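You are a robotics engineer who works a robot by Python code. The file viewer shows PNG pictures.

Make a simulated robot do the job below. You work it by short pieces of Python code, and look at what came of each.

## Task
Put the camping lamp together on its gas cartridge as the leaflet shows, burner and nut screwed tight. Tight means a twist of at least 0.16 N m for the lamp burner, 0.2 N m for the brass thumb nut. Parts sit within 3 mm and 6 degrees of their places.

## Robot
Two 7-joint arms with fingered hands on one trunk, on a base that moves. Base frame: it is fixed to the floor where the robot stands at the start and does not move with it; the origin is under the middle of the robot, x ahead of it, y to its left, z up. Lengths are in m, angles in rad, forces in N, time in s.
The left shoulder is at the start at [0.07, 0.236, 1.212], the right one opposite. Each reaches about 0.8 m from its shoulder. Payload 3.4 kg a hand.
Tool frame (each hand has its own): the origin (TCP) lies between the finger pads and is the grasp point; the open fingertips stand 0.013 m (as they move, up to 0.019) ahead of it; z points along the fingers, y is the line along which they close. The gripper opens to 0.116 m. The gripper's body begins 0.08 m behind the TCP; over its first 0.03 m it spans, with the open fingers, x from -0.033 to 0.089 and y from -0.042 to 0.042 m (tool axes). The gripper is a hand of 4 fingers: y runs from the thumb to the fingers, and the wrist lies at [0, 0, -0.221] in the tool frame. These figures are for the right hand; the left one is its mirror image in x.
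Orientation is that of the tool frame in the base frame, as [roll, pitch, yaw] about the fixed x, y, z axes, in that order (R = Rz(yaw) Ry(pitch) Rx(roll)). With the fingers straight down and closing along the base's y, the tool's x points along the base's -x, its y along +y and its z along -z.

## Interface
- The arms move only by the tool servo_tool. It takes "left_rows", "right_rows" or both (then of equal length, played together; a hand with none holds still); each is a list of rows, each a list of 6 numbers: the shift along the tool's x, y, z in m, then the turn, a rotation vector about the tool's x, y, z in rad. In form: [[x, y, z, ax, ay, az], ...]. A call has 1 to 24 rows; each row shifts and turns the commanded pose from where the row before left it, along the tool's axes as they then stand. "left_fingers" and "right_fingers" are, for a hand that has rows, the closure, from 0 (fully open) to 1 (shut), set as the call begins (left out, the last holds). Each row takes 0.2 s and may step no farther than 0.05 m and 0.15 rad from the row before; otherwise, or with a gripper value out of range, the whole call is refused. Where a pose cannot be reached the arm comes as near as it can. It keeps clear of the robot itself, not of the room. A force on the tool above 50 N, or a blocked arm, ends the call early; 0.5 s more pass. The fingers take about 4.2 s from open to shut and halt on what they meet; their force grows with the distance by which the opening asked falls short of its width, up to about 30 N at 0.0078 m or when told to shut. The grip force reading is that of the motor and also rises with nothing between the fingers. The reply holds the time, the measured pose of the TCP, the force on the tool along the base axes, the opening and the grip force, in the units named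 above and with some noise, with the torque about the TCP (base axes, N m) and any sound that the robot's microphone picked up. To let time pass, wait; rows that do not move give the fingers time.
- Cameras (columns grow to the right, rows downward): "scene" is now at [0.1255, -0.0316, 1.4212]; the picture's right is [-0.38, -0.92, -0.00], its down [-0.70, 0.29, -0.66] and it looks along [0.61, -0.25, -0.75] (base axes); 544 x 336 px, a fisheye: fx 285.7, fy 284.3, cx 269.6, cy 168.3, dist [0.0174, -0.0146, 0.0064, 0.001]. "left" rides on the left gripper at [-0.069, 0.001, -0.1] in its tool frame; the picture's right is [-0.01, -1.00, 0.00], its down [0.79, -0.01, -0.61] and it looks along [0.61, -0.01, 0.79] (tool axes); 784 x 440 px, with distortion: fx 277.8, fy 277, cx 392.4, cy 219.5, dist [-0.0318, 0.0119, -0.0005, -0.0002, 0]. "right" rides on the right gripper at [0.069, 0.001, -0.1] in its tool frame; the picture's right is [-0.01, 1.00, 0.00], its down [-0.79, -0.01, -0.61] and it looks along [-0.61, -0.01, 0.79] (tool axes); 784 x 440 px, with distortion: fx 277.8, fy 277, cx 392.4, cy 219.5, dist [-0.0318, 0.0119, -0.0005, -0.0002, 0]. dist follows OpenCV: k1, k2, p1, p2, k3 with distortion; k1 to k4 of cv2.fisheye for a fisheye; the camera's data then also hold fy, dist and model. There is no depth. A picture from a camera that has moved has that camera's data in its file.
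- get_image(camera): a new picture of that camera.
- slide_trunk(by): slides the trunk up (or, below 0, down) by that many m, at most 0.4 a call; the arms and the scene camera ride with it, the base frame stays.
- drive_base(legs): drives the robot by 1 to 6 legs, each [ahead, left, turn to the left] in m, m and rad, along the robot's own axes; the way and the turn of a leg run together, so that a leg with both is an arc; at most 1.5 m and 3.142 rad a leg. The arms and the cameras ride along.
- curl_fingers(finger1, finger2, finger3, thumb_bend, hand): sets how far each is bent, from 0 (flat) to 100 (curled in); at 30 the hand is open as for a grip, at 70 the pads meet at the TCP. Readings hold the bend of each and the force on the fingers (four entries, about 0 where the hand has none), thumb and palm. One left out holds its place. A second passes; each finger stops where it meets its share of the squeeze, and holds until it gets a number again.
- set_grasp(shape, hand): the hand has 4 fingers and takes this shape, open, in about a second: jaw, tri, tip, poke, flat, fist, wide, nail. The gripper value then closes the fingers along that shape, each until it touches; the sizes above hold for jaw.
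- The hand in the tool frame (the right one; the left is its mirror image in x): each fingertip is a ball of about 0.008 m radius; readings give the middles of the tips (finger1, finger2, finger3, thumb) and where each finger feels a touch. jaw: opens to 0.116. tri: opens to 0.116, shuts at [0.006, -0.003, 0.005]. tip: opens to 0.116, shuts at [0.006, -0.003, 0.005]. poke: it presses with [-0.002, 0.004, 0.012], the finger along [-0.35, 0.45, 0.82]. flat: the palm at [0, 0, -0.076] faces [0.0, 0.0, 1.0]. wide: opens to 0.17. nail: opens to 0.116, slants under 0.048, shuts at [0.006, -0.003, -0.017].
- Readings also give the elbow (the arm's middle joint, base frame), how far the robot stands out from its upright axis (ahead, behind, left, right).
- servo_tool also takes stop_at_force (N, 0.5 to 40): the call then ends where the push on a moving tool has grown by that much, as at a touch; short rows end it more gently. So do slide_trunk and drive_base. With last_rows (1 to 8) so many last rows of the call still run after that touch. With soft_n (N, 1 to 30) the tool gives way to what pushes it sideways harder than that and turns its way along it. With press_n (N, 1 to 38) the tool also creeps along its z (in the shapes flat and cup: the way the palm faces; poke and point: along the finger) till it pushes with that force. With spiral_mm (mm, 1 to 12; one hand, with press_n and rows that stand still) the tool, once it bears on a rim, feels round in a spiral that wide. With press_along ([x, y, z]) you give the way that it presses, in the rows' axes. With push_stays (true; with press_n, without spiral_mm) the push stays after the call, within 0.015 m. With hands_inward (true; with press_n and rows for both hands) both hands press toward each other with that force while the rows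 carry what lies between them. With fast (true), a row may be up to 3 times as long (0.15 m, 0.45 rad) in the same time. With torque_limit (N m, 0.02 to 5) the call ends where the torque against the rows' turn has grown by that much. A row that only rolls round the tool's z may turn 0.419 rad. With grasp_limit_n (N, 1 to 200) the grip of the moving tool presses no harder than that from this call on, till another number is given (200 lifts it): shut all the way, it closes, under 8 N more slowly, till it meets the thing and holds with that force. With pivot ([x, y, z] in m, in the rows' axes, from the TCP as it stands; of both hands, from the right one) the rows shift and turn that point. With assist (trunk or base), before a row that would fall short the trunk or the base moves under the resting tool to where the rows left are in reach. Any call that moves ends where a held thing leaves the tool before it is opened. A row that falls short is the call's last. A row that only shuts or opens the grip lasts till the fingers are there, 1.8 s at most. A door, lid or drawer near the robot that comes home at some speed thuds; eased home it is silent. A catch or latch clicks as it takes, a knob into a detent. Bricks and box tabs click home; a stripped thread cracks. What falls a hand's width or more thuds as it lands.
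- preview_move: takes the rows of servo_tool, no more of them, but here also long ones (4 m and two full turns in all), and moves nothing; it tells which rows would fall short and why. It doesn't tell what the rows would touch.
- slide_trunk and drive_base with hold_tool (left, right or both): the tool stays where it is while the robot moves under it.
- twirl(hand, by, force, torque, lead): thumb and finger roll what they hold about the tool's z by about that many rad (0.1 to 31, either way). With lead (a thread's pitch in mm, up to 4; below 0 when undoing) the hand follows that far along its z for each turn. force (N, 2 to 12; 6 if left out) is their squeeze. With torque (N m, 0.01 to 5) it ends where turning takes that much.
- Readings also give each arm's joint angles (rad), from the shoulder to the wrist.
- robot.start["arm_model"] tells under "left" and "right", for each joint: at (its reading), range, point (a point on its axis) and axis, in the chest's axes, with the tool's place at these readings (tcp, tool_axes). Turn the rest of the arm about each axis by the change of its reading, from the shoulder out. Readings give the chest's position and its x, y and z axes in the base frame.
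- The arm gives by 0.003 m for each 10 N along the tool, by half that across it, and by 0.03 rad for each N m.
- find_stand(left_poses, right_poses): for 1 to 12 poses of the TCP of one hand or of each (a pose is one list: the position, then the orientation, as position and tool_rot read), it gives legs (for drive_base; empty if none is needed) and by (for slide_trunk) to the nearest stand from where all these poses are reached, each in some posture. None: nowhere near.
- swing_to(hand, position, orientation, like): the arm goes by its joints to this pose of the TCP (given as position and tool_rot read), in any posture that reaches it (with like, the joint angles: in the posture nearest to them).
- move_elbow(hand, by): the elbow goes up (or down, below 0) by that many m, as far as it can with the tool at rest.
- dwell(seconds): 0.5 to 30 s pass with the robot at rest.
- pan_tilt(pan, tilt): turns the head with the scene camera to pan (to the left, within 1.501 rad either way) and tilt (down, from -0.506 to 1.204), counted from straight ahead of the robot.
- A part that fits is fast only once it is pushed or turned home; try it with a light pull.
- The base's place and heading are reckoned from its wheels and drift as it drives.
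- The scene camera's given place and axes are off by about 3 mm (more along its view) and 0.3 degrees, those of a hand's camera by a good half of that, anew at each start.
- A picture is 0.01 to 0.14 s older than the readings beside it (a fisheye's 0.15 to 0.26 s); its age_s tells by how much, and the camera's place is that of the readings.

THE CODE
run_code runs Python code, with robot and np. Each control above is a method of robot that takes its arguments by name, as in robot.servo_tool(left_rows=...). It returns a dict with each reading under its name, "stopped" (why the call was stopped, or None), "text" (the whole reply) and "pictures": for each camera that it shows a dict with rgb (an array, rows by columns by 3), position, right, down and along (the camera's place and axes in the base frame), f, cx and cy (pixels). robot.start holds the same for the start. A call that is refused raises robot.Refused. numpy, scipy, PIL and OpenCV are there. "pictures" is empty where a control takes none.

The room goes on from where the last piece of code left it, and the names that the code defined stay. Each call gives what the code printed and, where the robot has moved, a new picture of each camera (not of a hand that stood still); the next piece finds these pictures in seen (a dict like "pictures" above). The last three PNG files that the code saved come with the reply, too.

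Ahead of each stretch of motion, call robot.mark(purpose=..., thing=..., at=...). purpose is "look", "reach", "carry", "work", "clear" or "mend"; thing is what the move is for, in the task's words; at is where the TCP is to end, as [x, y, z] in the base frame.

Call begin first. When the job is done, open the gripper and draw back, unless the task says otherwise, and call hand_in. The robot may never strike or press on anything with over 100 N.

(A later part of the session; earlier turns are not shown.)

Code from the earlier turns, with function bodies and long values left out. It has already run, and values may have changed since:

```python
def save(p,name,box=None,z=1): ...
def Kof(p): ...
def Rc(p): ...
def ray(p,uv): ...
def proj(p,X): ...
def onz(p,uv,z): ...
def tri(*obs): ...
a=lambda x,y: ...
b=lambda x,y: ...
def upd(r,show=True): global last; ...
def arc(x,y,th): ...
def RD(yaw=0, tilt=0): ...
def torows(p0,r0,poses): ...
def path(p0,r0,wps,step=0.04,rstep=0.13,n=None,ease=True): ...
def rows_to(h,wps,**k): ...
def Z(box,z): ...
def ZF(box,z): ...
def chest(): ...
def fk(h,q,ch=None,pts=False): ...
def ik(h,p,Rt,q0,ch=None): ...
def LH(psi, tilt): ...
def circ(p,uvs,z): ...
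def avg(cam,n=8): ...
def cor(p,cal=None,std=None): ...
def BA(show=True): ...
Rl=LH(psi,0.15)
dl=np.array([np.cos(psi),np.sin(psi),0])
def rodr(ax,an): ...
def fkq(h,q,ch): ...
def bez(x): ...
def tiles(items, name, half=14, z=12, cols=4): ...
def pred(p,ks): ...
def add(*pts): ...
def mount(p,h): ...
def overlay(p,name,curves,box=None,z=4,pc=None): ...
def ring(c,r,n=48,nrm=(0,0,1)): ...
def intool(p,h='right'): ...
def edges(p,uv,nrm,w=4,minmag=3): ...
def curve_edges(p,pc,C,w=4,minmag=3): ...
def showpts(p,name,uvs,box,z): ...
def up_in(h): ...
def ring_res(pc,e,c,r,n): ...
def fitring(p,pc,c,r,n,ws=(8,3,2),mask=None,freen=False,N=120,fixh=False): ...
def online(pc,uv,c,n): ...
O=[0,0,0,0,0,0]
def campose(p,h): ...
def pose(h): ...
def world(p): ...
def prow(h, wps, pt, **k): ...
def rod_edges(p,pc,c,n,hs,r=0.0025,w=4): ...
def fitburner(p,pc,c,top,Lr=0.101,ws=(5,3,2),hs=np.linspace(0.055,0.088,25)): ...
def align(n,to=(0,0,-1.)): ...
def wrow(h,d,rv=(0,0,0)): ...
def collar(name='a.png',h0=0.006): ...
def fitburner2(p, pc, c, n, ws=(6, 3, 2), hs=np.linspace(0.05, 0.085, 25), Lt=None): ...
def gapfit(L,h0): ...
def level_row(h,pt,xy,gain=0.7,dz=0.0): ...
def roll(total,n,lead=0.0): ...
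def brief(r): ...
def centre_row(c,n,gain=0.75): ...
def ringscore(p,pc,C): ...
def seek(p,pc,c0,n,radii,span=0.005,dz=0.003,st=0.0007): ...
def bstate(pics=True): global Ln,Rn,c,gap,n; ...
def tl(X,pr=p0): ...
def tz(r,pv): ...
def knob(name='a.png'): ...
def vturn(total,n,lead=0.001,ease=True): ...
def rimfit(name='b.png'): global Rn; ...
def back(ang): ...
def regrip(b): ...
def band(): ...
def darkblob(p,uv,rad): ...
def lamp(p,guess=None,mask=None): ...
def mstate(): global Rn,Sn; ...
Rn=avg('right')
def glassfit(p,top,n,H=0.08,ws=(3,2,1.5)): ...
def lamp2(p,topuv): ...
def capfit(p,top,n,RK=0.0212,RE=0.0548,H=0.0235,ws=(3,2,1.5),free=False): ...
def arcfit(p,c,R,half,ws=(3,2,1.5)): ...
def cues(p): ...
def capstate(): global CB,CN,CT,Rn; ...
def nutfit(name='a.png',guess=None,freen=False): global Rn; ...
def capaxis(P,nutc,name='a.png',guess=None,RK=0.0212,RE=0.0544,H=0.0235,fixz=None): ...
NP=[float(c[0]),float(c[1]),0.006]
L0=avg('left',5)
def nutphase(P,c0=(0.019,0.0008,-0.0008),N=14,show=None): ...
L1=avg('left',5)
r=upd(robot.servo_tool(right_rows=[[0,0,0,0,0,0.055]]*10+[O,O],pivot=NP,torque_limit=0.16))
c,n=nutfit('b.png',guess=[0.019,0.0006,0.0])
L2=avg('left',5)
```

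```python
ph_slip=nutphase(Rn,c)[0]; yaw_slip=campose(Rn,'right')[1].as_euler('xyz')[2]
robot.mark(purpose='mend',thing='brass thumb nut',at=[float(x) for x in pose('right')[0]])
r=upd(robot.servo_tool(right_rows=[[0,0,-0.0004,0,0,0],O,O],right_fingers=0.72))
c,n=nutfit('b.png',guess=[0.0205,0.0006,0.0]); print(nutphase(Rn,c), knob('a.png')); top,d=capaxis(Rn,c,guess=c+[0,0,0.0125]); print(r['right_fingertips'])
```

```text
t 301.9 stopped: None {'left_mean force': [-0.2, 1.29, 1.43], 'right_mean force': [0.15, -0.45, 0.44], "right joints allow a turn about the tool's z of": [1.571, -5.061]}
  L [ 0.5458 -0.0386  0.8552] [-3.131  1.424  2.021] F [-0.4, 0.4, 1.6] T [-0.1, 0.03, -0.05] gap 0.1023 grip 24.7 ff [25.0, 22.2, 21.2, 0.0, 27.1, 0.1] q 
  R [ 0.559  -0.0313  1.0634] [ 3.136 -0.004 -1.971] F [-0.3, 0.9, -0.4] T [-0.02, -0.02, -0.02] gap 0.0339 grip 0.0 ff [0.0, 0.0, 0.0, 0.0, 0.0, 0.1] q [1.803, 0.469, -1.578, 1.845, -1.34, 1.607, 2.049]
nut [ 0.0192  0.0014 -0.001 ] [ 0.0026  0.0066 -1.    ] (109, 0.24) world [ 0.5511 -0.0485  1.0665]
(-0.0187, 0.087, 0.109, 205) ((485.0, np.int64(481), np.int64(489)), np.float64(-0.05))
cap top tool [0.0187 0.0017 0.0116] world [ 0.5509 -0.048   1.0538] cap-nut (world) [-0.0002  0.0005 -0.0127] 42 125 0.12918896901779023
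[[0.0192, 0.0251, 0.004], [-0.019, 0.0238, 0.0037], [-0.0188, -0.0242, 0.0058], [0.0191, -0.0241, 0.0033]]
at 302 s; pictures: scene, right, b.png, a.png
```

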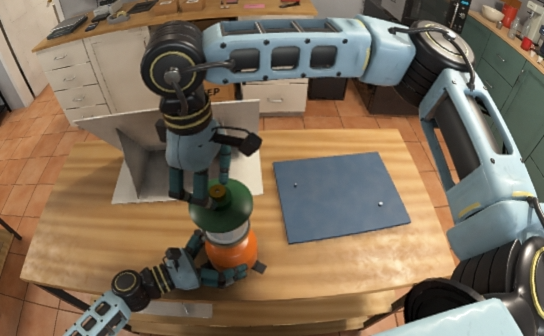

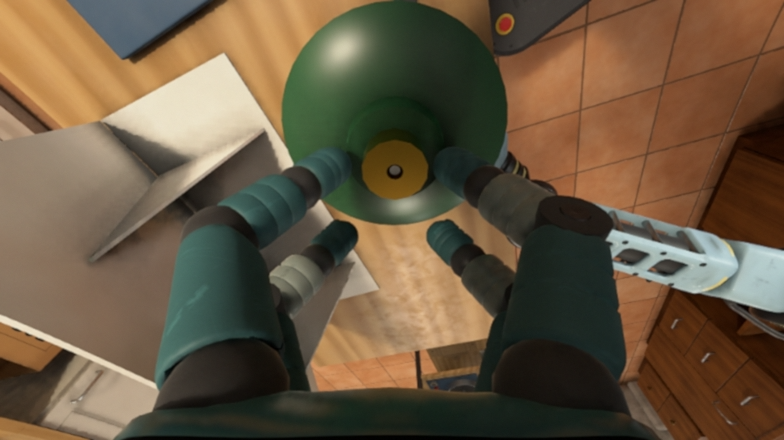

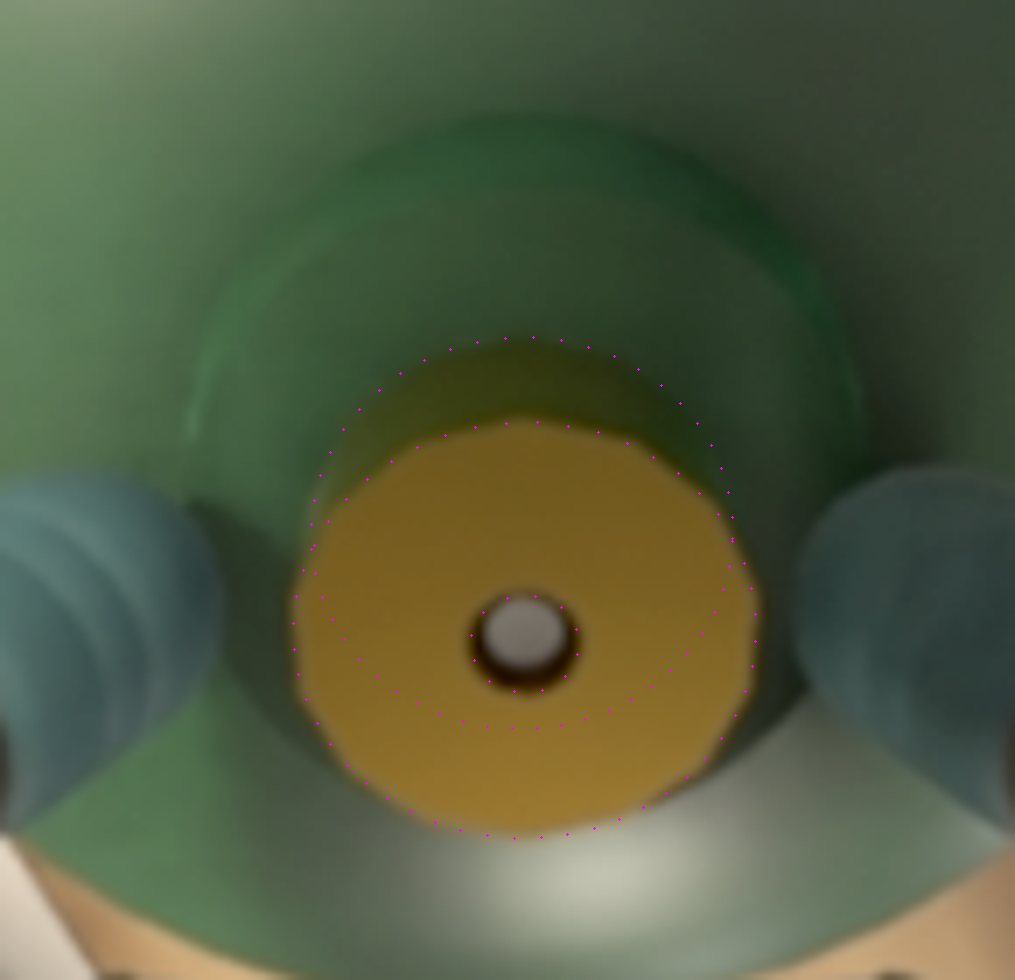

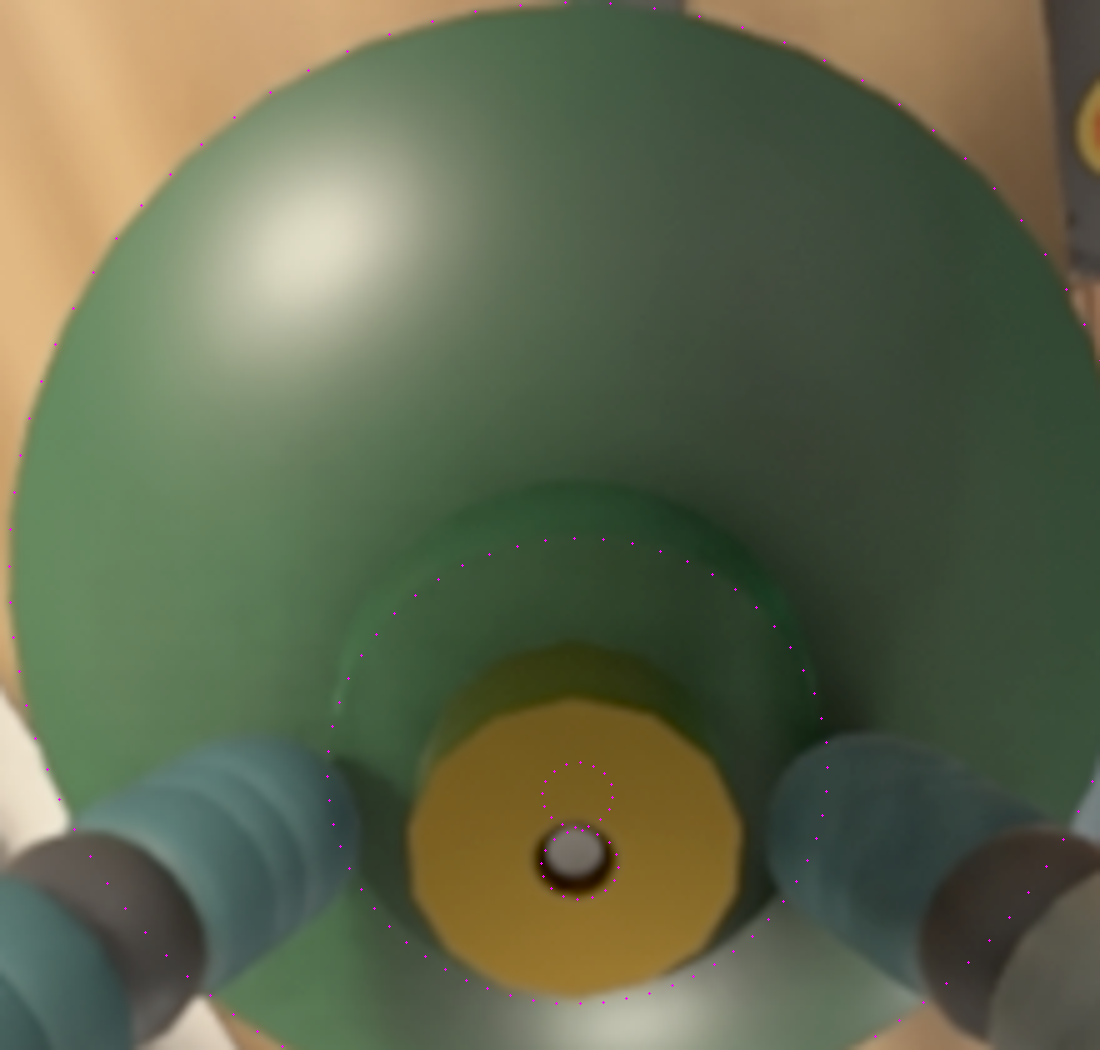

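```python
ph0=nutphase(Rn,c)[0]; yaw0=campose(Rn,'right')[1].as_euler('xyz')[2]
r=upd(robot.servo_tool(right_rows=[[0.0003,0.0006,-0.0007,0,0,0]]+[O]*6,right_fingers=1.0,grasp_limit_n=200))
c,n=nutfit('b.png',guess=[0.019,0.0008,0.0]); print(nutphase(Rn,c),tz(r,NP),r['right_fingertips'])
NP=[float(c[0]),float(c[1]),0.006]
if np.linalg.norm(r['right_mean force'])<3 and abs(c[0]-0.019)<0.001:
    robot.mark(purpose='work',thing='brass thumb nut',at=[float(x) for x in pose('right')[0]+[0.003,-0.001,0]])
    r=upd(robot.servo_tool(right_rows=[[0,0,0,0,0,0.025]]*4+[O,O],pivot=NP,torque_limit=0.35))
    print(tz(r,NP), [ (k,v) for k,v in r.items() if 'sound' in k or 'stopped' in k])
    c,n=nutfit('b.png',guess=[0.019,0.0006,0.0]); ph=nutphase(Rn,c); yw=campose(Rn,'right')[1].as_euler('xyz')[2]
    print(ph,'nut turned',(yaw0-yw)+(ph[0]-ph0), knob('a.png'))
```

```text
t 305.7 stopped: None {'left_mean force': [-1.29, 0.72, 1.09], 'right_mean force': [0.35, -0.27, -0.09], 'right_touch': [[0.0196, 0.0135, 0.0035], None, None, [0.0183, -0.0111, 0.0032]], "right joints allow a turn about the tool's z of": [1.571, -5.061]}
  L [ 0.5459 -0.0386  0.855 ] [3.137 1.424 2.004] F [-1.9, 0.4, 0.9] T [-0.09, -0.05, -0.04] gap 0.1023 grip 25.3 ff [25.2, 21.9, 21.8, 0.0, 27.1, 0.0] q 
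  R [ 0.5589 -0.0314  1.0634] [ 3.134 -0.003 -1.976] F [0.3, -0.4, 0.1] T [0.05, 0.0, -0.18] gap 0.0143 grip 29.7 ff [26.5, 0.0, 0.1, 0.0, 26.9, 0.0] q [1.801, 0.471, -1.578, 1.847, -1.34, 1.606, 2.053]
nut [ 0.0189  0.0014 -0.0007] [ 0.0007  0.0076 -1.    ] (81, 0.23) world [ 0.5524 -0.0483  1.0666]
(-0.0355, 0.098, 0.084, 200) (np.float64(-0.188), -0.04) [[0.0184, 0.018, 0.0039], [-0.019, 0.006, 0.0032], [-0.0197, -0.003, 0.0041], [0.0192, -0.0154, 0.0029]]
t 307.0 stopped: None {'left_mean force': [-0.74, 1.23, 0.85], 'right_mean force': [0.56, -1.98, 0.37], 'right_touch': [[0.0195, 0.0128, 0.0041], None, None, [0.0172, -0.0112, 0.0032]], "right joints allow a turn about the tool's z of": [0.873, -5.061]}
  L [ 0.5461 -0.0385  0.855 ] [3.137 1.424 2.006] F [-0.9, 1.6, 0.7] T [-0.07, -0.03, 0.02] gap 0.1023 grip 24.8 ff [25.6, 22.2, 21.5, 0.1, 26.8, 0.0] q 
  R [ 0.5609 -0.0319  1.0635] [ 3.133  0.005 -2.068] F [1.1, -2.7, 0.2] T [0.05, -0.03, 0.06] gap 0.0143 grip 30.1 ff [24.8, 0.0, 0.0, 0.1, 26.5, 0.0] q [1.806, 0.476, -1.581, 1.848, -1.339, 1.6, 2.143]
(np.float64(0.031), 0.02) [('stopped', None)]
nut [ 0.0186  0.0011 -0.0008] [-0.0042  0.0108 -0.9999] (76, 0.22) world [ 0.5506 -0.0476  1.0651]
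(-0.1365, 0.108, 0.096, 203) nut turned -0.0204740563814908 ((485.0, np.int64(481), np.int64(489)), np.float64(-0.3))
at 307 s; pictures: scene, right, b.png, a.png
```

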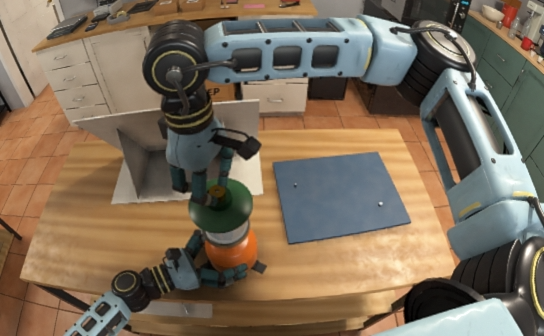

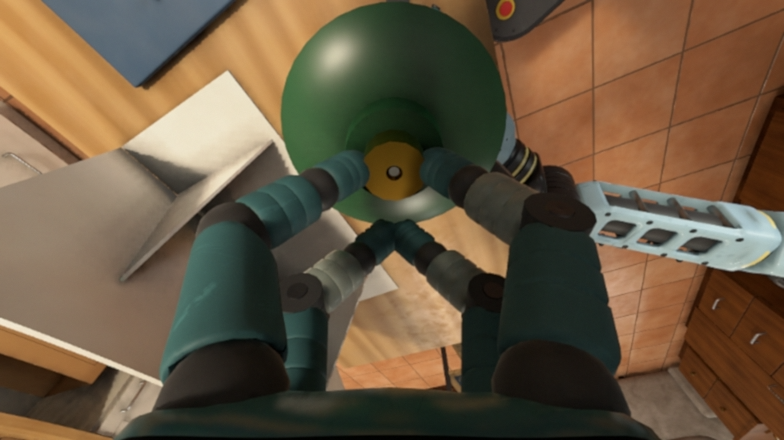

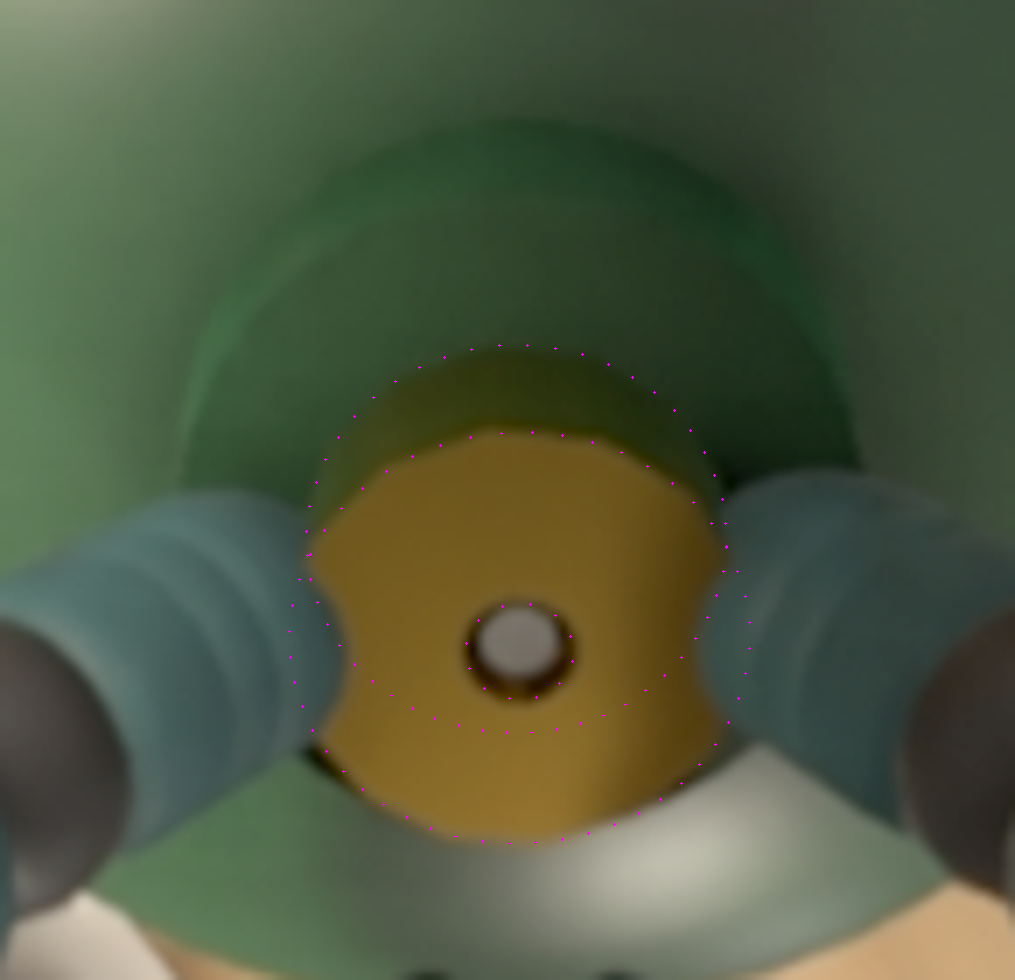

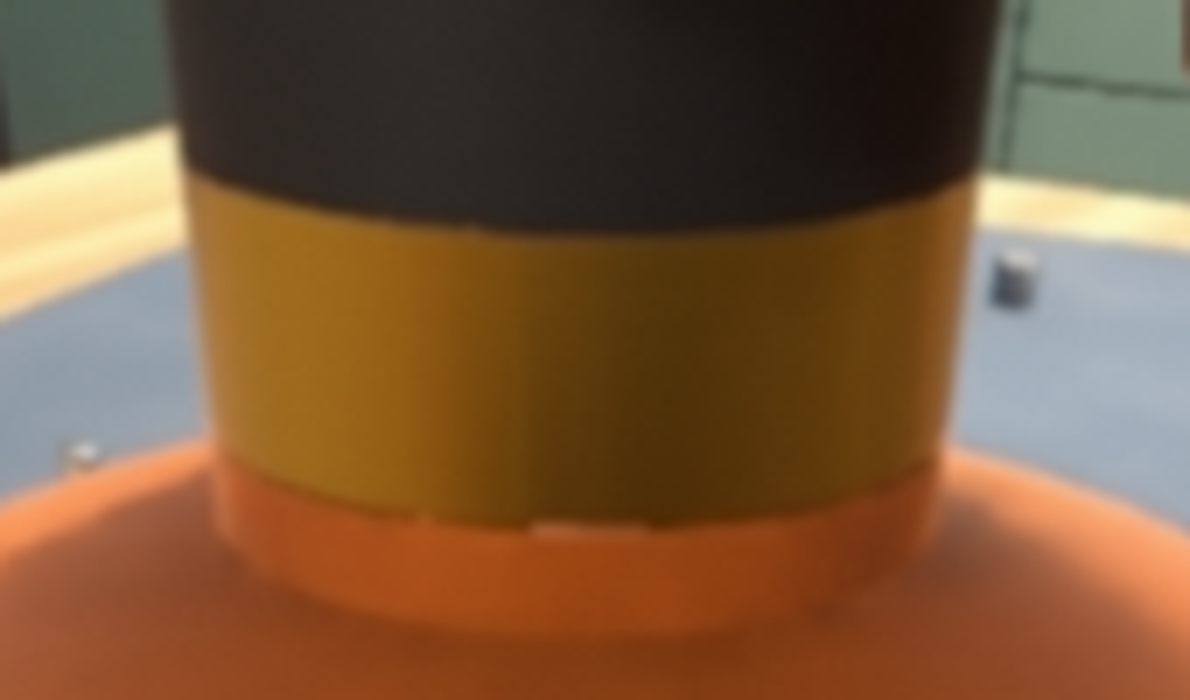

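```python
def step(a,n):
    global c
    r=upd(robot.servo_tool(right_rows=[[0,0,0,0,0,a/n]]*n+[O,O],pivot=NP,torque_limit=0.35))
    print(tz(r,NP), [ (k,v) for k,v in r.items() if 'sound' in k or 'stopped' in k])
    c,_=nutfit('b.png',guess=[0.019,0.0006,0.0]); ph=nutphase(Rn,c); yw=campose(Rn,'right')[1].as_euler('xyz')[2]
    print(ph,'nut turned',((yaw0-yw)+(ph[0]-ph0)+0.1)%(2*np.pi/14)-0.1, knob('x.png')); import os; os.remove('x.png'); return r
r=step(0.12,5)
```

```text
t 308.5 stopped: None {'left_mean force': [-1.43, 1.6, 1.22], 'right_mean force': [1.58, -0.76, 0.41], 'right_touch': [[0.0201, 0.013, 0.0037], None, None, [0.0172, -0.0112, 0.0032]], "right joints allow a turn about the tool's z of": [0.698, -5.236]}
  L [ 0.546  -0.0387  0.855 ] [3.129 1.424 1.998] F [-1.7, 0.3, 1.2] T [-0.08, -0.08, -0.07] gap 0.1023 grip 25.1 ff [25.2, 21.7, 21.9, 0.0, 27.2, 0.1] q 
  R [ 0.5623 -0.0331  1.0649] [ 3.129 -0.001 -2.183] F [2.1, -1.4, -0.4] T [0.09, -0.03, 0.18] gap 0.0143 grip 30.1 ff [25.2, 0.0, 0.0, 0.1, 26.8, 0.0] q [1.812, 0.478, -1.588, 1.845, -1.333, 1.599, 2.251]
(np.float64(0.148), -0.07) [('stopped', None)]
nut [ 0.0193  0.001  -0.001 ] [ 0.0002  0.0112 -0.9999] (72, 0.25) world [ 0.5498 -0.0484  1.0661]
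(-0.2172, 0.138, 0.088, 202) nut turned 0.012715874488722023 ((485.0, np.int64(481), np.int64(489)), np.float64(-0.25))
at 309 s; pictures: scene, right, b.png
```

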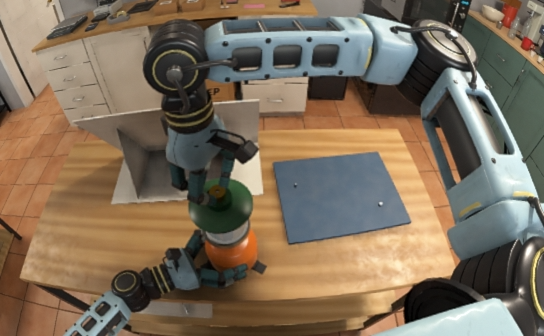

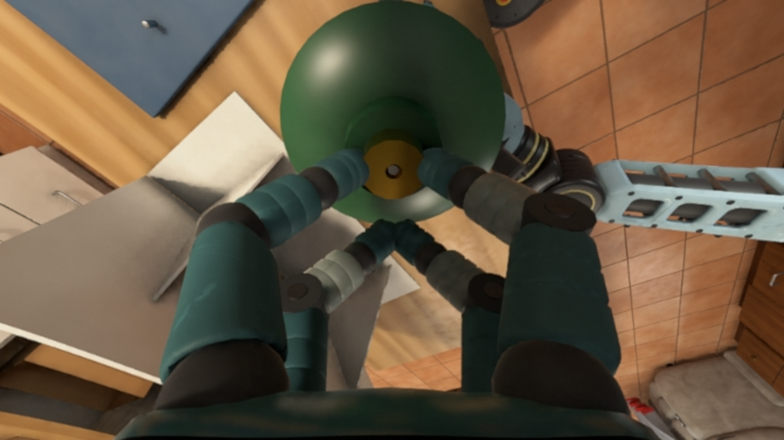

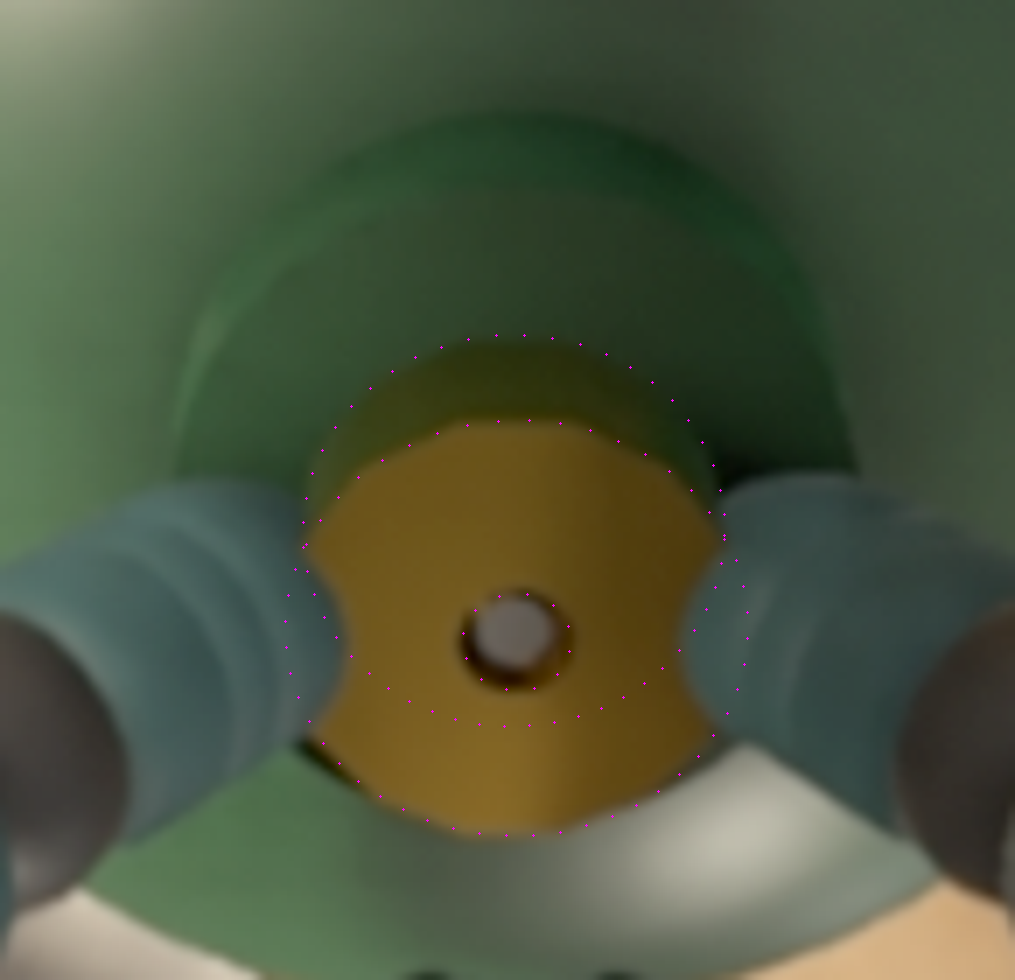

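```python
r=step(0.08,4); print(r['right_fingertips'])
```

```text
t 310.4 stopped: None {'left_mean force': [-0.28, 0.53, 0.79], 'right_mean force': [-1.57, 0.01, -0.22], 'right_touch': [[0.0177, 0.0132, 0.0035], None, None, [0.0187, -0.0118, 0.0034]], "right joints allow a turn about the tool's z of": [0.698, -5.236]}
  L [ 0.5461 -0.0386  0.855 ] [3.139 1.425 2.005] F [-0.1, 0.5, 0.8] T [-0.06, -0.09, -0.1] gap 0.1023 grip 24.7 ff [25.4, 22.0, 21.5, 0.1, 26.8, 0.0] q 
  R [ 0.565  -0.0337  1.0651] [ 3.133 -0.005 -2.266] F [-1.7, 0.4, -0.2] T [0.09, -0.1, 0.16] gap 0.0143 grip 29.9 ff [26.7, 0.0, 0.0, 0.0, 25.9, 0.0] q [1.815, 0.482, -1.592, 1.843, -1.332, 1.597, 2.325]
(np.float64(0.181), -0.1) [('stopped', None)]
nut [ 0.0189  0.001  -0.0002] [ 0.0013  0.0104 -0.9999] (76, 0.24) world [ 0.5506 -0.0491  1.0663]
(0.1609, 0.123, 0.106, 196) nut turned 0.026697466705571243 ((485.0, np.int64(481), np.int64(489)), np.float64(0.25))
[[0.0194, 0.0167, 0.0025], [-0.019, 0.006, 0.0032], [-0.0197, -0.003, 0.0041], [0.0166, -0.0155, 0.003]]
at 310 s; pictures: scene, right, b.png
```

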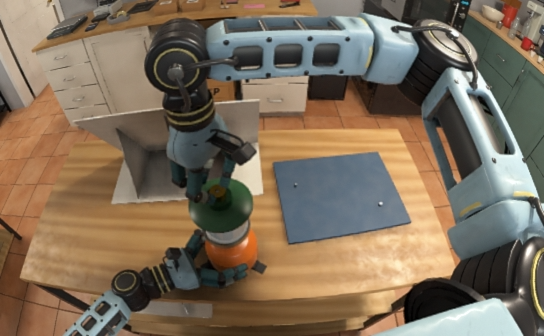

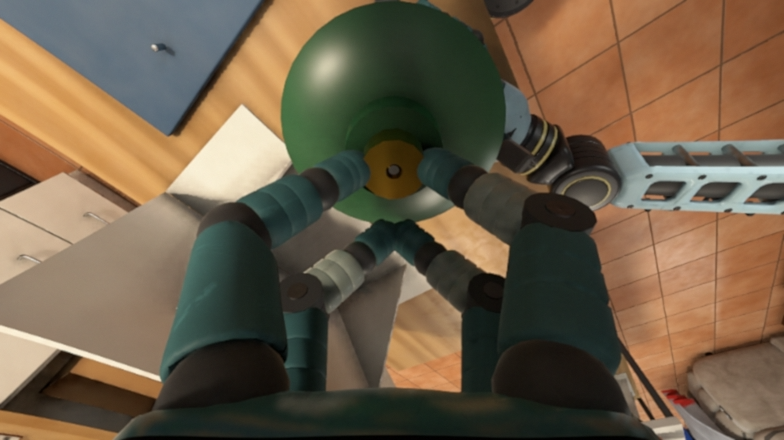

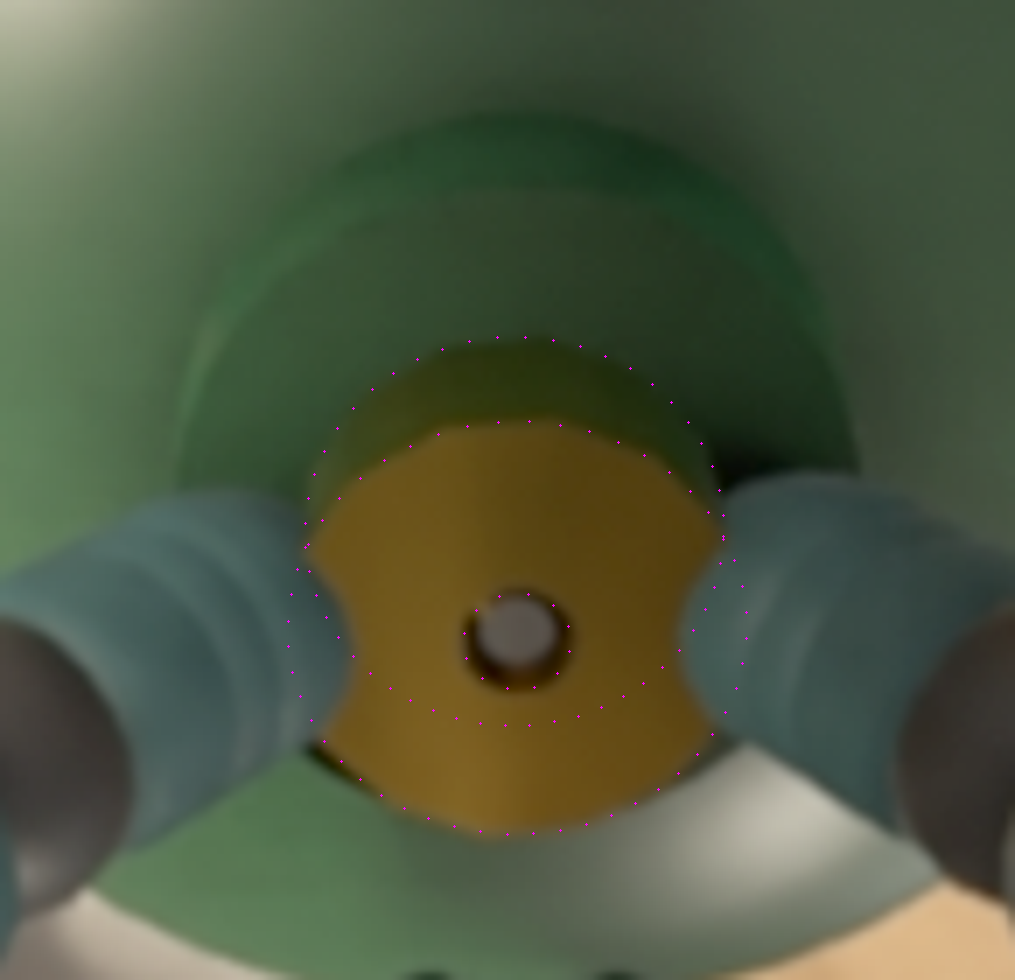

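```python
r=step(0.14,5); print(r['right_fingertips'])
```

```text
t 312.5 stopped: None {'left_mean force': [-0.38, 1.1, 1.19], 'right_mean force': [1.04, -0.76, 0.03], 'right_touch': [[0.0184, 0.0123, 0.0033], None, None, [0.0196, -0.0126, 0.003]], "right joints allow a turn about the tool's z of": [0.524, -5.411]}
  L [ 0.5461 -0.0386  0.855 ] [3.137 1.426 2.001] F [0.7, 0.2, 1.8] T [-0.09, -0.05, -0.12] gap 0.1023 grip 25.2 ff [25.4, 22.0, 21.6, 0.0, 26.8, 0.0] q 
  R [ 0.5652 -0.0342  1.0636] [ 3.135 -0.006 -2.399] F [1.4, -0.2, 0.3] T [0.03, -0.02, 0.31] gap 0.0142 grip 30.1 ff [27.9, 0.0, 0.1, 0.1, 28.5, 0.1] q [1.822, 0.483, -1.6, 1.84, -1.326, 1.595, 2.454]
(np.float64(0.287), -0.12) [('stopped', None)]
nut [ 0.0193  0.0006 -0.0004] [ 0.0053  0.0051 -1.    ] (74, 0.23) world [ 0.5506 -0.048   1.0659]
(0.0369, 0.054, 0.14, 194) nut turned 0.03604262050284465 ((485.0, np.int64(481), np.int64(489)), np.float64(0.3))
[[0.0194, 0.0167, 0.0025], [-0.019, 0.006, 0.0032], [-0.0197, -0.003, 0.0041], [0.0166, -0.0155, 0.003]]
at 312 s; pictures: scene, right, b.png
```

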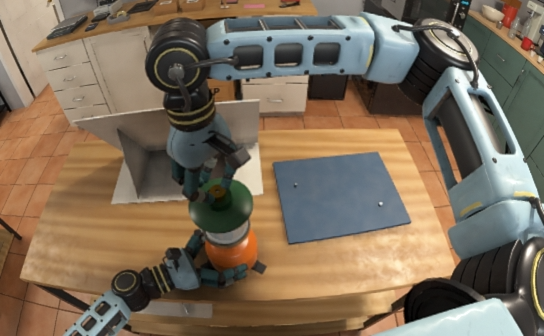

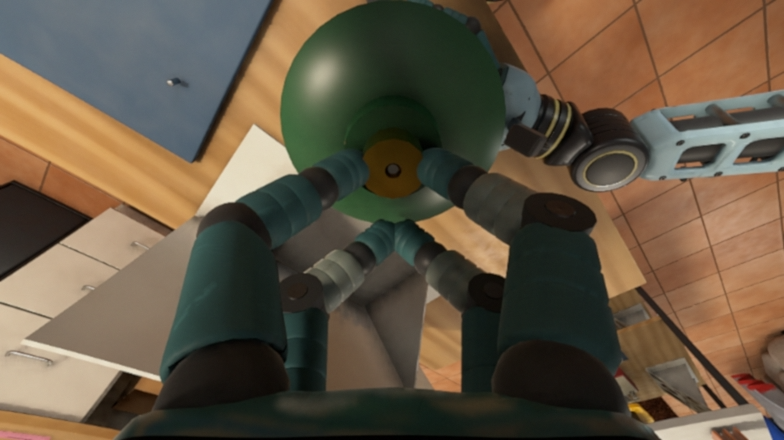

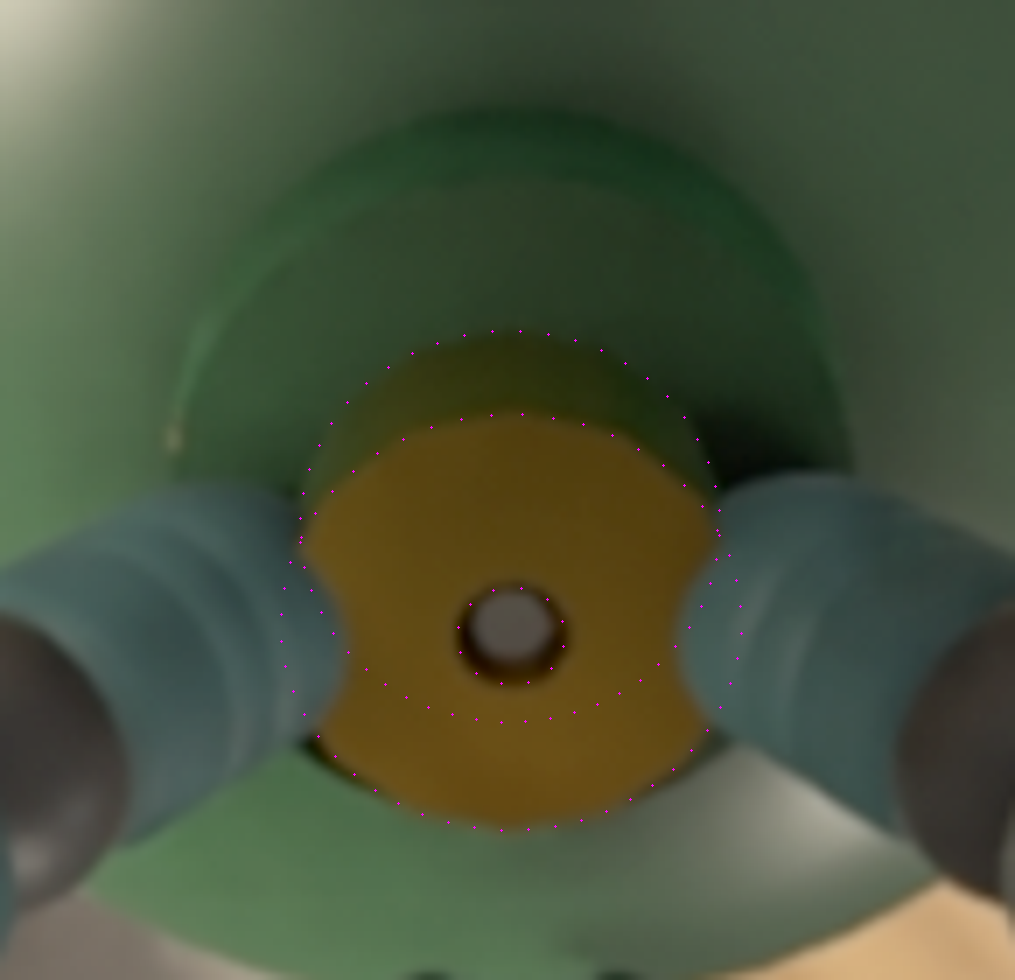

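```python
for i in range(2):
    r=upd(robot.dwell(seconds=0.5)); print(tz(r,NP))
print(dl, Rl.as_euler('xyz') if hasattr(Rl,'as_euler') else Rl, pose('left'))
```

```text
t 313.0 stopped: None {'left_mean force': [-0.3, 0.71, 1.19], 'right_mean force': [0.82, -0.02, 0.12], 'right_touch': [[0.0172, 0.0136, 0.0024], None, None, [0.0188, -0.0118, 0.0025]]}
  L [ 0.5461 -0.0386  0.855 ] [3.137 1.426 2.001] F [-0.4, 0.0, 1.3] T [-0.05, -0.04, -0.17] gap 0.1023 grip 24.7 ff [25.3, 21.9, 21.7, 0.0, 26.8, 0.0] q 
  R [ 0.5652 -0.0342  1.0636] [ 3.135 -0.006 -2.399] F [0.6, -0.8, 0.3] T [0.0, -0.01, 0.35] gap 0.0142 grip 30.2 ff [27.8, 0.0, 0.0, 0.0, 28.4, 0.0] q [1.822, 0.483, -1.6, 1.84, -1.326, 1.595, 2.454]
(np.float64(0.34), -0.17)
t 313.5 stopped: None {'left_mean force': [-0.01, 0.68, 0.59], 'right_mean force': [0.71, 0.16, 0.27], 'right_touch': [[0.0185, 0.013, 0.0032], None, None, [0.0185, -0.0111, 0.0038]]}
  L [ 0.5461 -0.0386  0.855 ] [3.137 1.426 2.001] F [-0.8, 0.9, 1.1] T [-0.05, -0.03, -0.11] gap 0.1023 grip 24.3 ff [25.5, 22.0, 21.7, 0.1, 26.8, 0.0] q 
  R [ 0.5652 -0.0342  1.0636] [ 3.135 -0.006 -2.399] F [1.3, -0.2, -0.5] T [0.04, -0.01, 0.35] gap 0.0142 grip 29.5 ff [27.8, 0.0, 0.0, 0.0, 28.4, 0.1] q [1.822, 0.483, -1.6, 1.84, -1.326, 1.595, 2.454]
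(np.float64(0.344), -0.11)
[ 0.4267 -0.9044  0.    ] [3.1416 1.4208 2.0116] (array([ 0.545 , -0.0384,  0.8536]), Rotation.from_matrix(array([[-0.0607,  0.9062,  0.4184],
                            [ 0.1314,  0.4228, -0.8966],
                            [-0.9895,  0.0005, -0.1448]])))
at 313 s; pictures: scene
```

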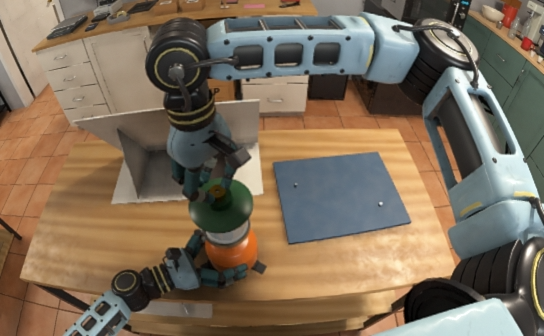

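```python
p0,r0=pose('right')
robot.mark(purpose='clear',thing='brass thumb nut',at=[0.56,-0.16,1.15])
rows=[O,O]+prow('right',[(p0+[0,0,0.025],r0),(p0+[0,-0.04,0.065],r0),((0.56,-0.16,1.15),r0)],np.zeros(3),step=0.022)
pv=robot.preview_move(right_rows=rows); print(len(rows),pv['text'][:200])
if 'every row is in reach' in pv['text']:
    r=upd(robot.servo_tool(right_rows=rows,right_fingers=0.55))
    print([ (k,v) for k,v in r.items() if 'sound' in k or 'stopped' in k])
    print(knob('a.png'))
    S=avg('scene'); save(S,'c.png',(160,150,300,300),6)
    l0,lr=pose('left')
    lrows=[O]*5+prow('left',[(l0-0.06*dl+[0,0,0.010],lr),(l0-0.14*dl+[0,0,0.05],lr)],np.zeros(3),step=0.02)
    print(len(lrows),robot.preview_move(left_rows=lrows)['text'][:400])
```

```text
11 every row is in reach
right fingertips at the last pose, as now bent (base frame): [[0.533, -0.161, 1.147], [0.569, -0.143, 1.146], [0.575, -0.15, 1.146], [0.556, -0.184, 1.147]]
t 317.1 stopped: None {"right joints allow a turn about the tool's z of": [0.698, -5.411]}
  L [ 0.5461 -0.0386  0.8552] [-3.133  1.425  2.018] F [0.1, 1.0, 1.1] T [-0.1, 0.03, -0.11] gap 0.1023 grip 24.8 ff [25.2, 22.5, 21.2, 0.1, 26.9, 0.0] q 
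  R [ 0.5603 -0.1608  1.15  ] [ 3.134 -0.005 -2.409] F [0.5, -0.3, -0.7] T [-0.03, 0.0, 0.02] gap 0.0521 grip 0.1 ff [0.0, 0.0, 0.0, 0.0, 0.0, 0.0] q [1.951, 0.895, -1.445, 2.053, -1.147, 1.824, 2.335]
[('stopped', None)]
((485.0, np.int64(481), np.int64(489)), np.float64(0.4))
14 every row is in reach
left fingertips at the last pose, as now bent (base frame): [[0.544, 0.105, 0.924], [0.54, 0.11, 0.887], [0.436, 0.061, 0.886], [0.438, 0.056, 0.923]]
at 317 s; pictures: scene, right, a.png, c.png
```

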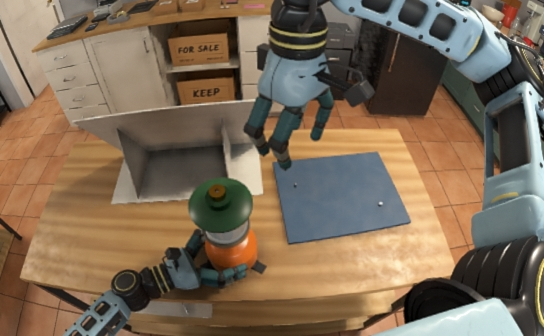

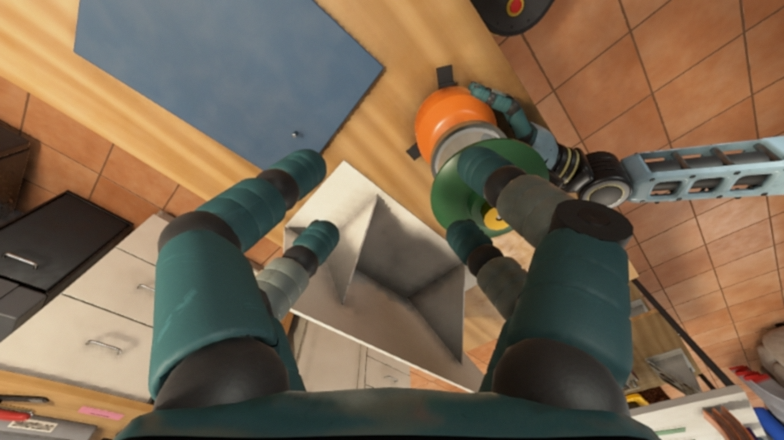

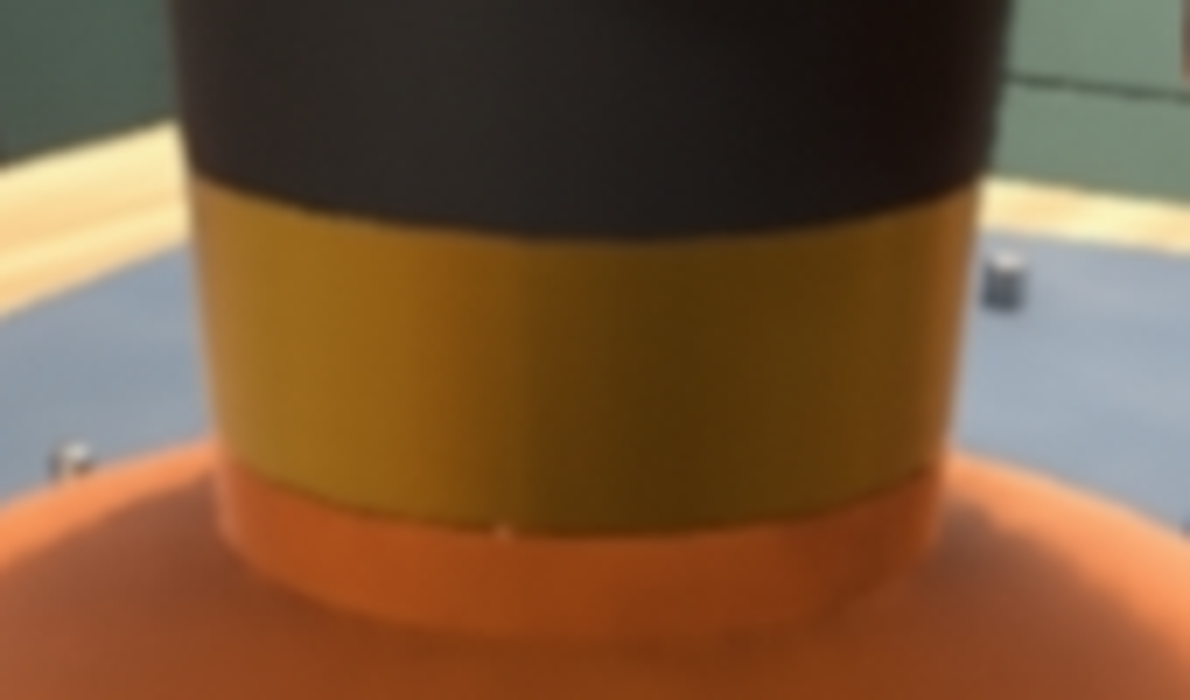

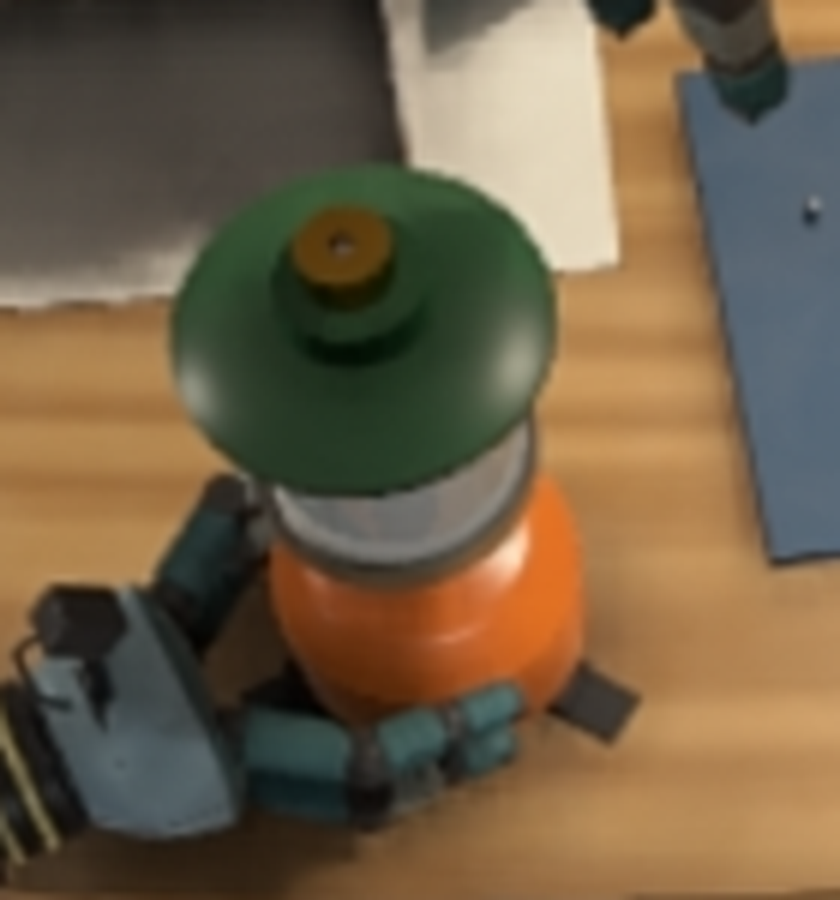

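```python
l0,lr=pose('left'); end=l0-0.17*dl+[0,0,0.17]
lrows=[O]*4+prow('left',[(l0-0.06*dl+[0,0,0.010],lr),(l0-0.125*dl+[0,0,0.055],lr),(end,lr)],np.zeros(3),step=0.022)
pv=robot.preview_move(left_rows=lrows); print(len(lrows),pv['text'][:300])
if 'every row is in reach' in pv['text']:
    robot.mark(purpose='clear',thing='gas cartridge',at=[float(x) for x in end])
    r=upd(robot.servo_tool(left_rows=lrows,left_fingers=0.15))
    print([ (k,v) for k,v in r.items() if 'sound' in k or 'stopped' in k])
    S=avg('scene'); save(S,'c.png',(160,150,300,300),6)
    L=avg('left'); save(L,'a.png',(260,0,520,300),3.5)
```

```text
18 every row is in reach
left fingertips at the last pose, as now bent (base frame): [[0.53, 0.132, 1.044], [0.527, 0.137, 1.007], [0.423, 0.088, 1.007], [0.424, 0.082, 1.043]]
t 322.1 stopped: None {"left joints allow a turn about the tool's z of": [3.491, -3.316]}
  L [0.4731 0.1146 1.025 ] [-3.139  1.421  2.014] F [0.0, -1.1, 0.1] T [-0.01, -0.01, 0.04] gap 0.1454 grip 0.1 ff [0.0, 0.1, 0.0, 0.0, 0.0, 0.1] q 
  R [ 0.5602 -0.1606  1.1495] [ 3.137 -0.009 -2.41 ] F [0.8, 0.1, -1.0] T [-0.03, 0.03, 0.02] gap 0.0521 grip 0.0 ff [0.0, 0.0, 0.0, 0.0, 0.0, 0.1] q [1.95, 0.894, -1.447, 2.051, -1.147, 1.824, 2.335]
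[('stopped', None)]
at 322 s; pictures: scene, left, c.png, a.png
```

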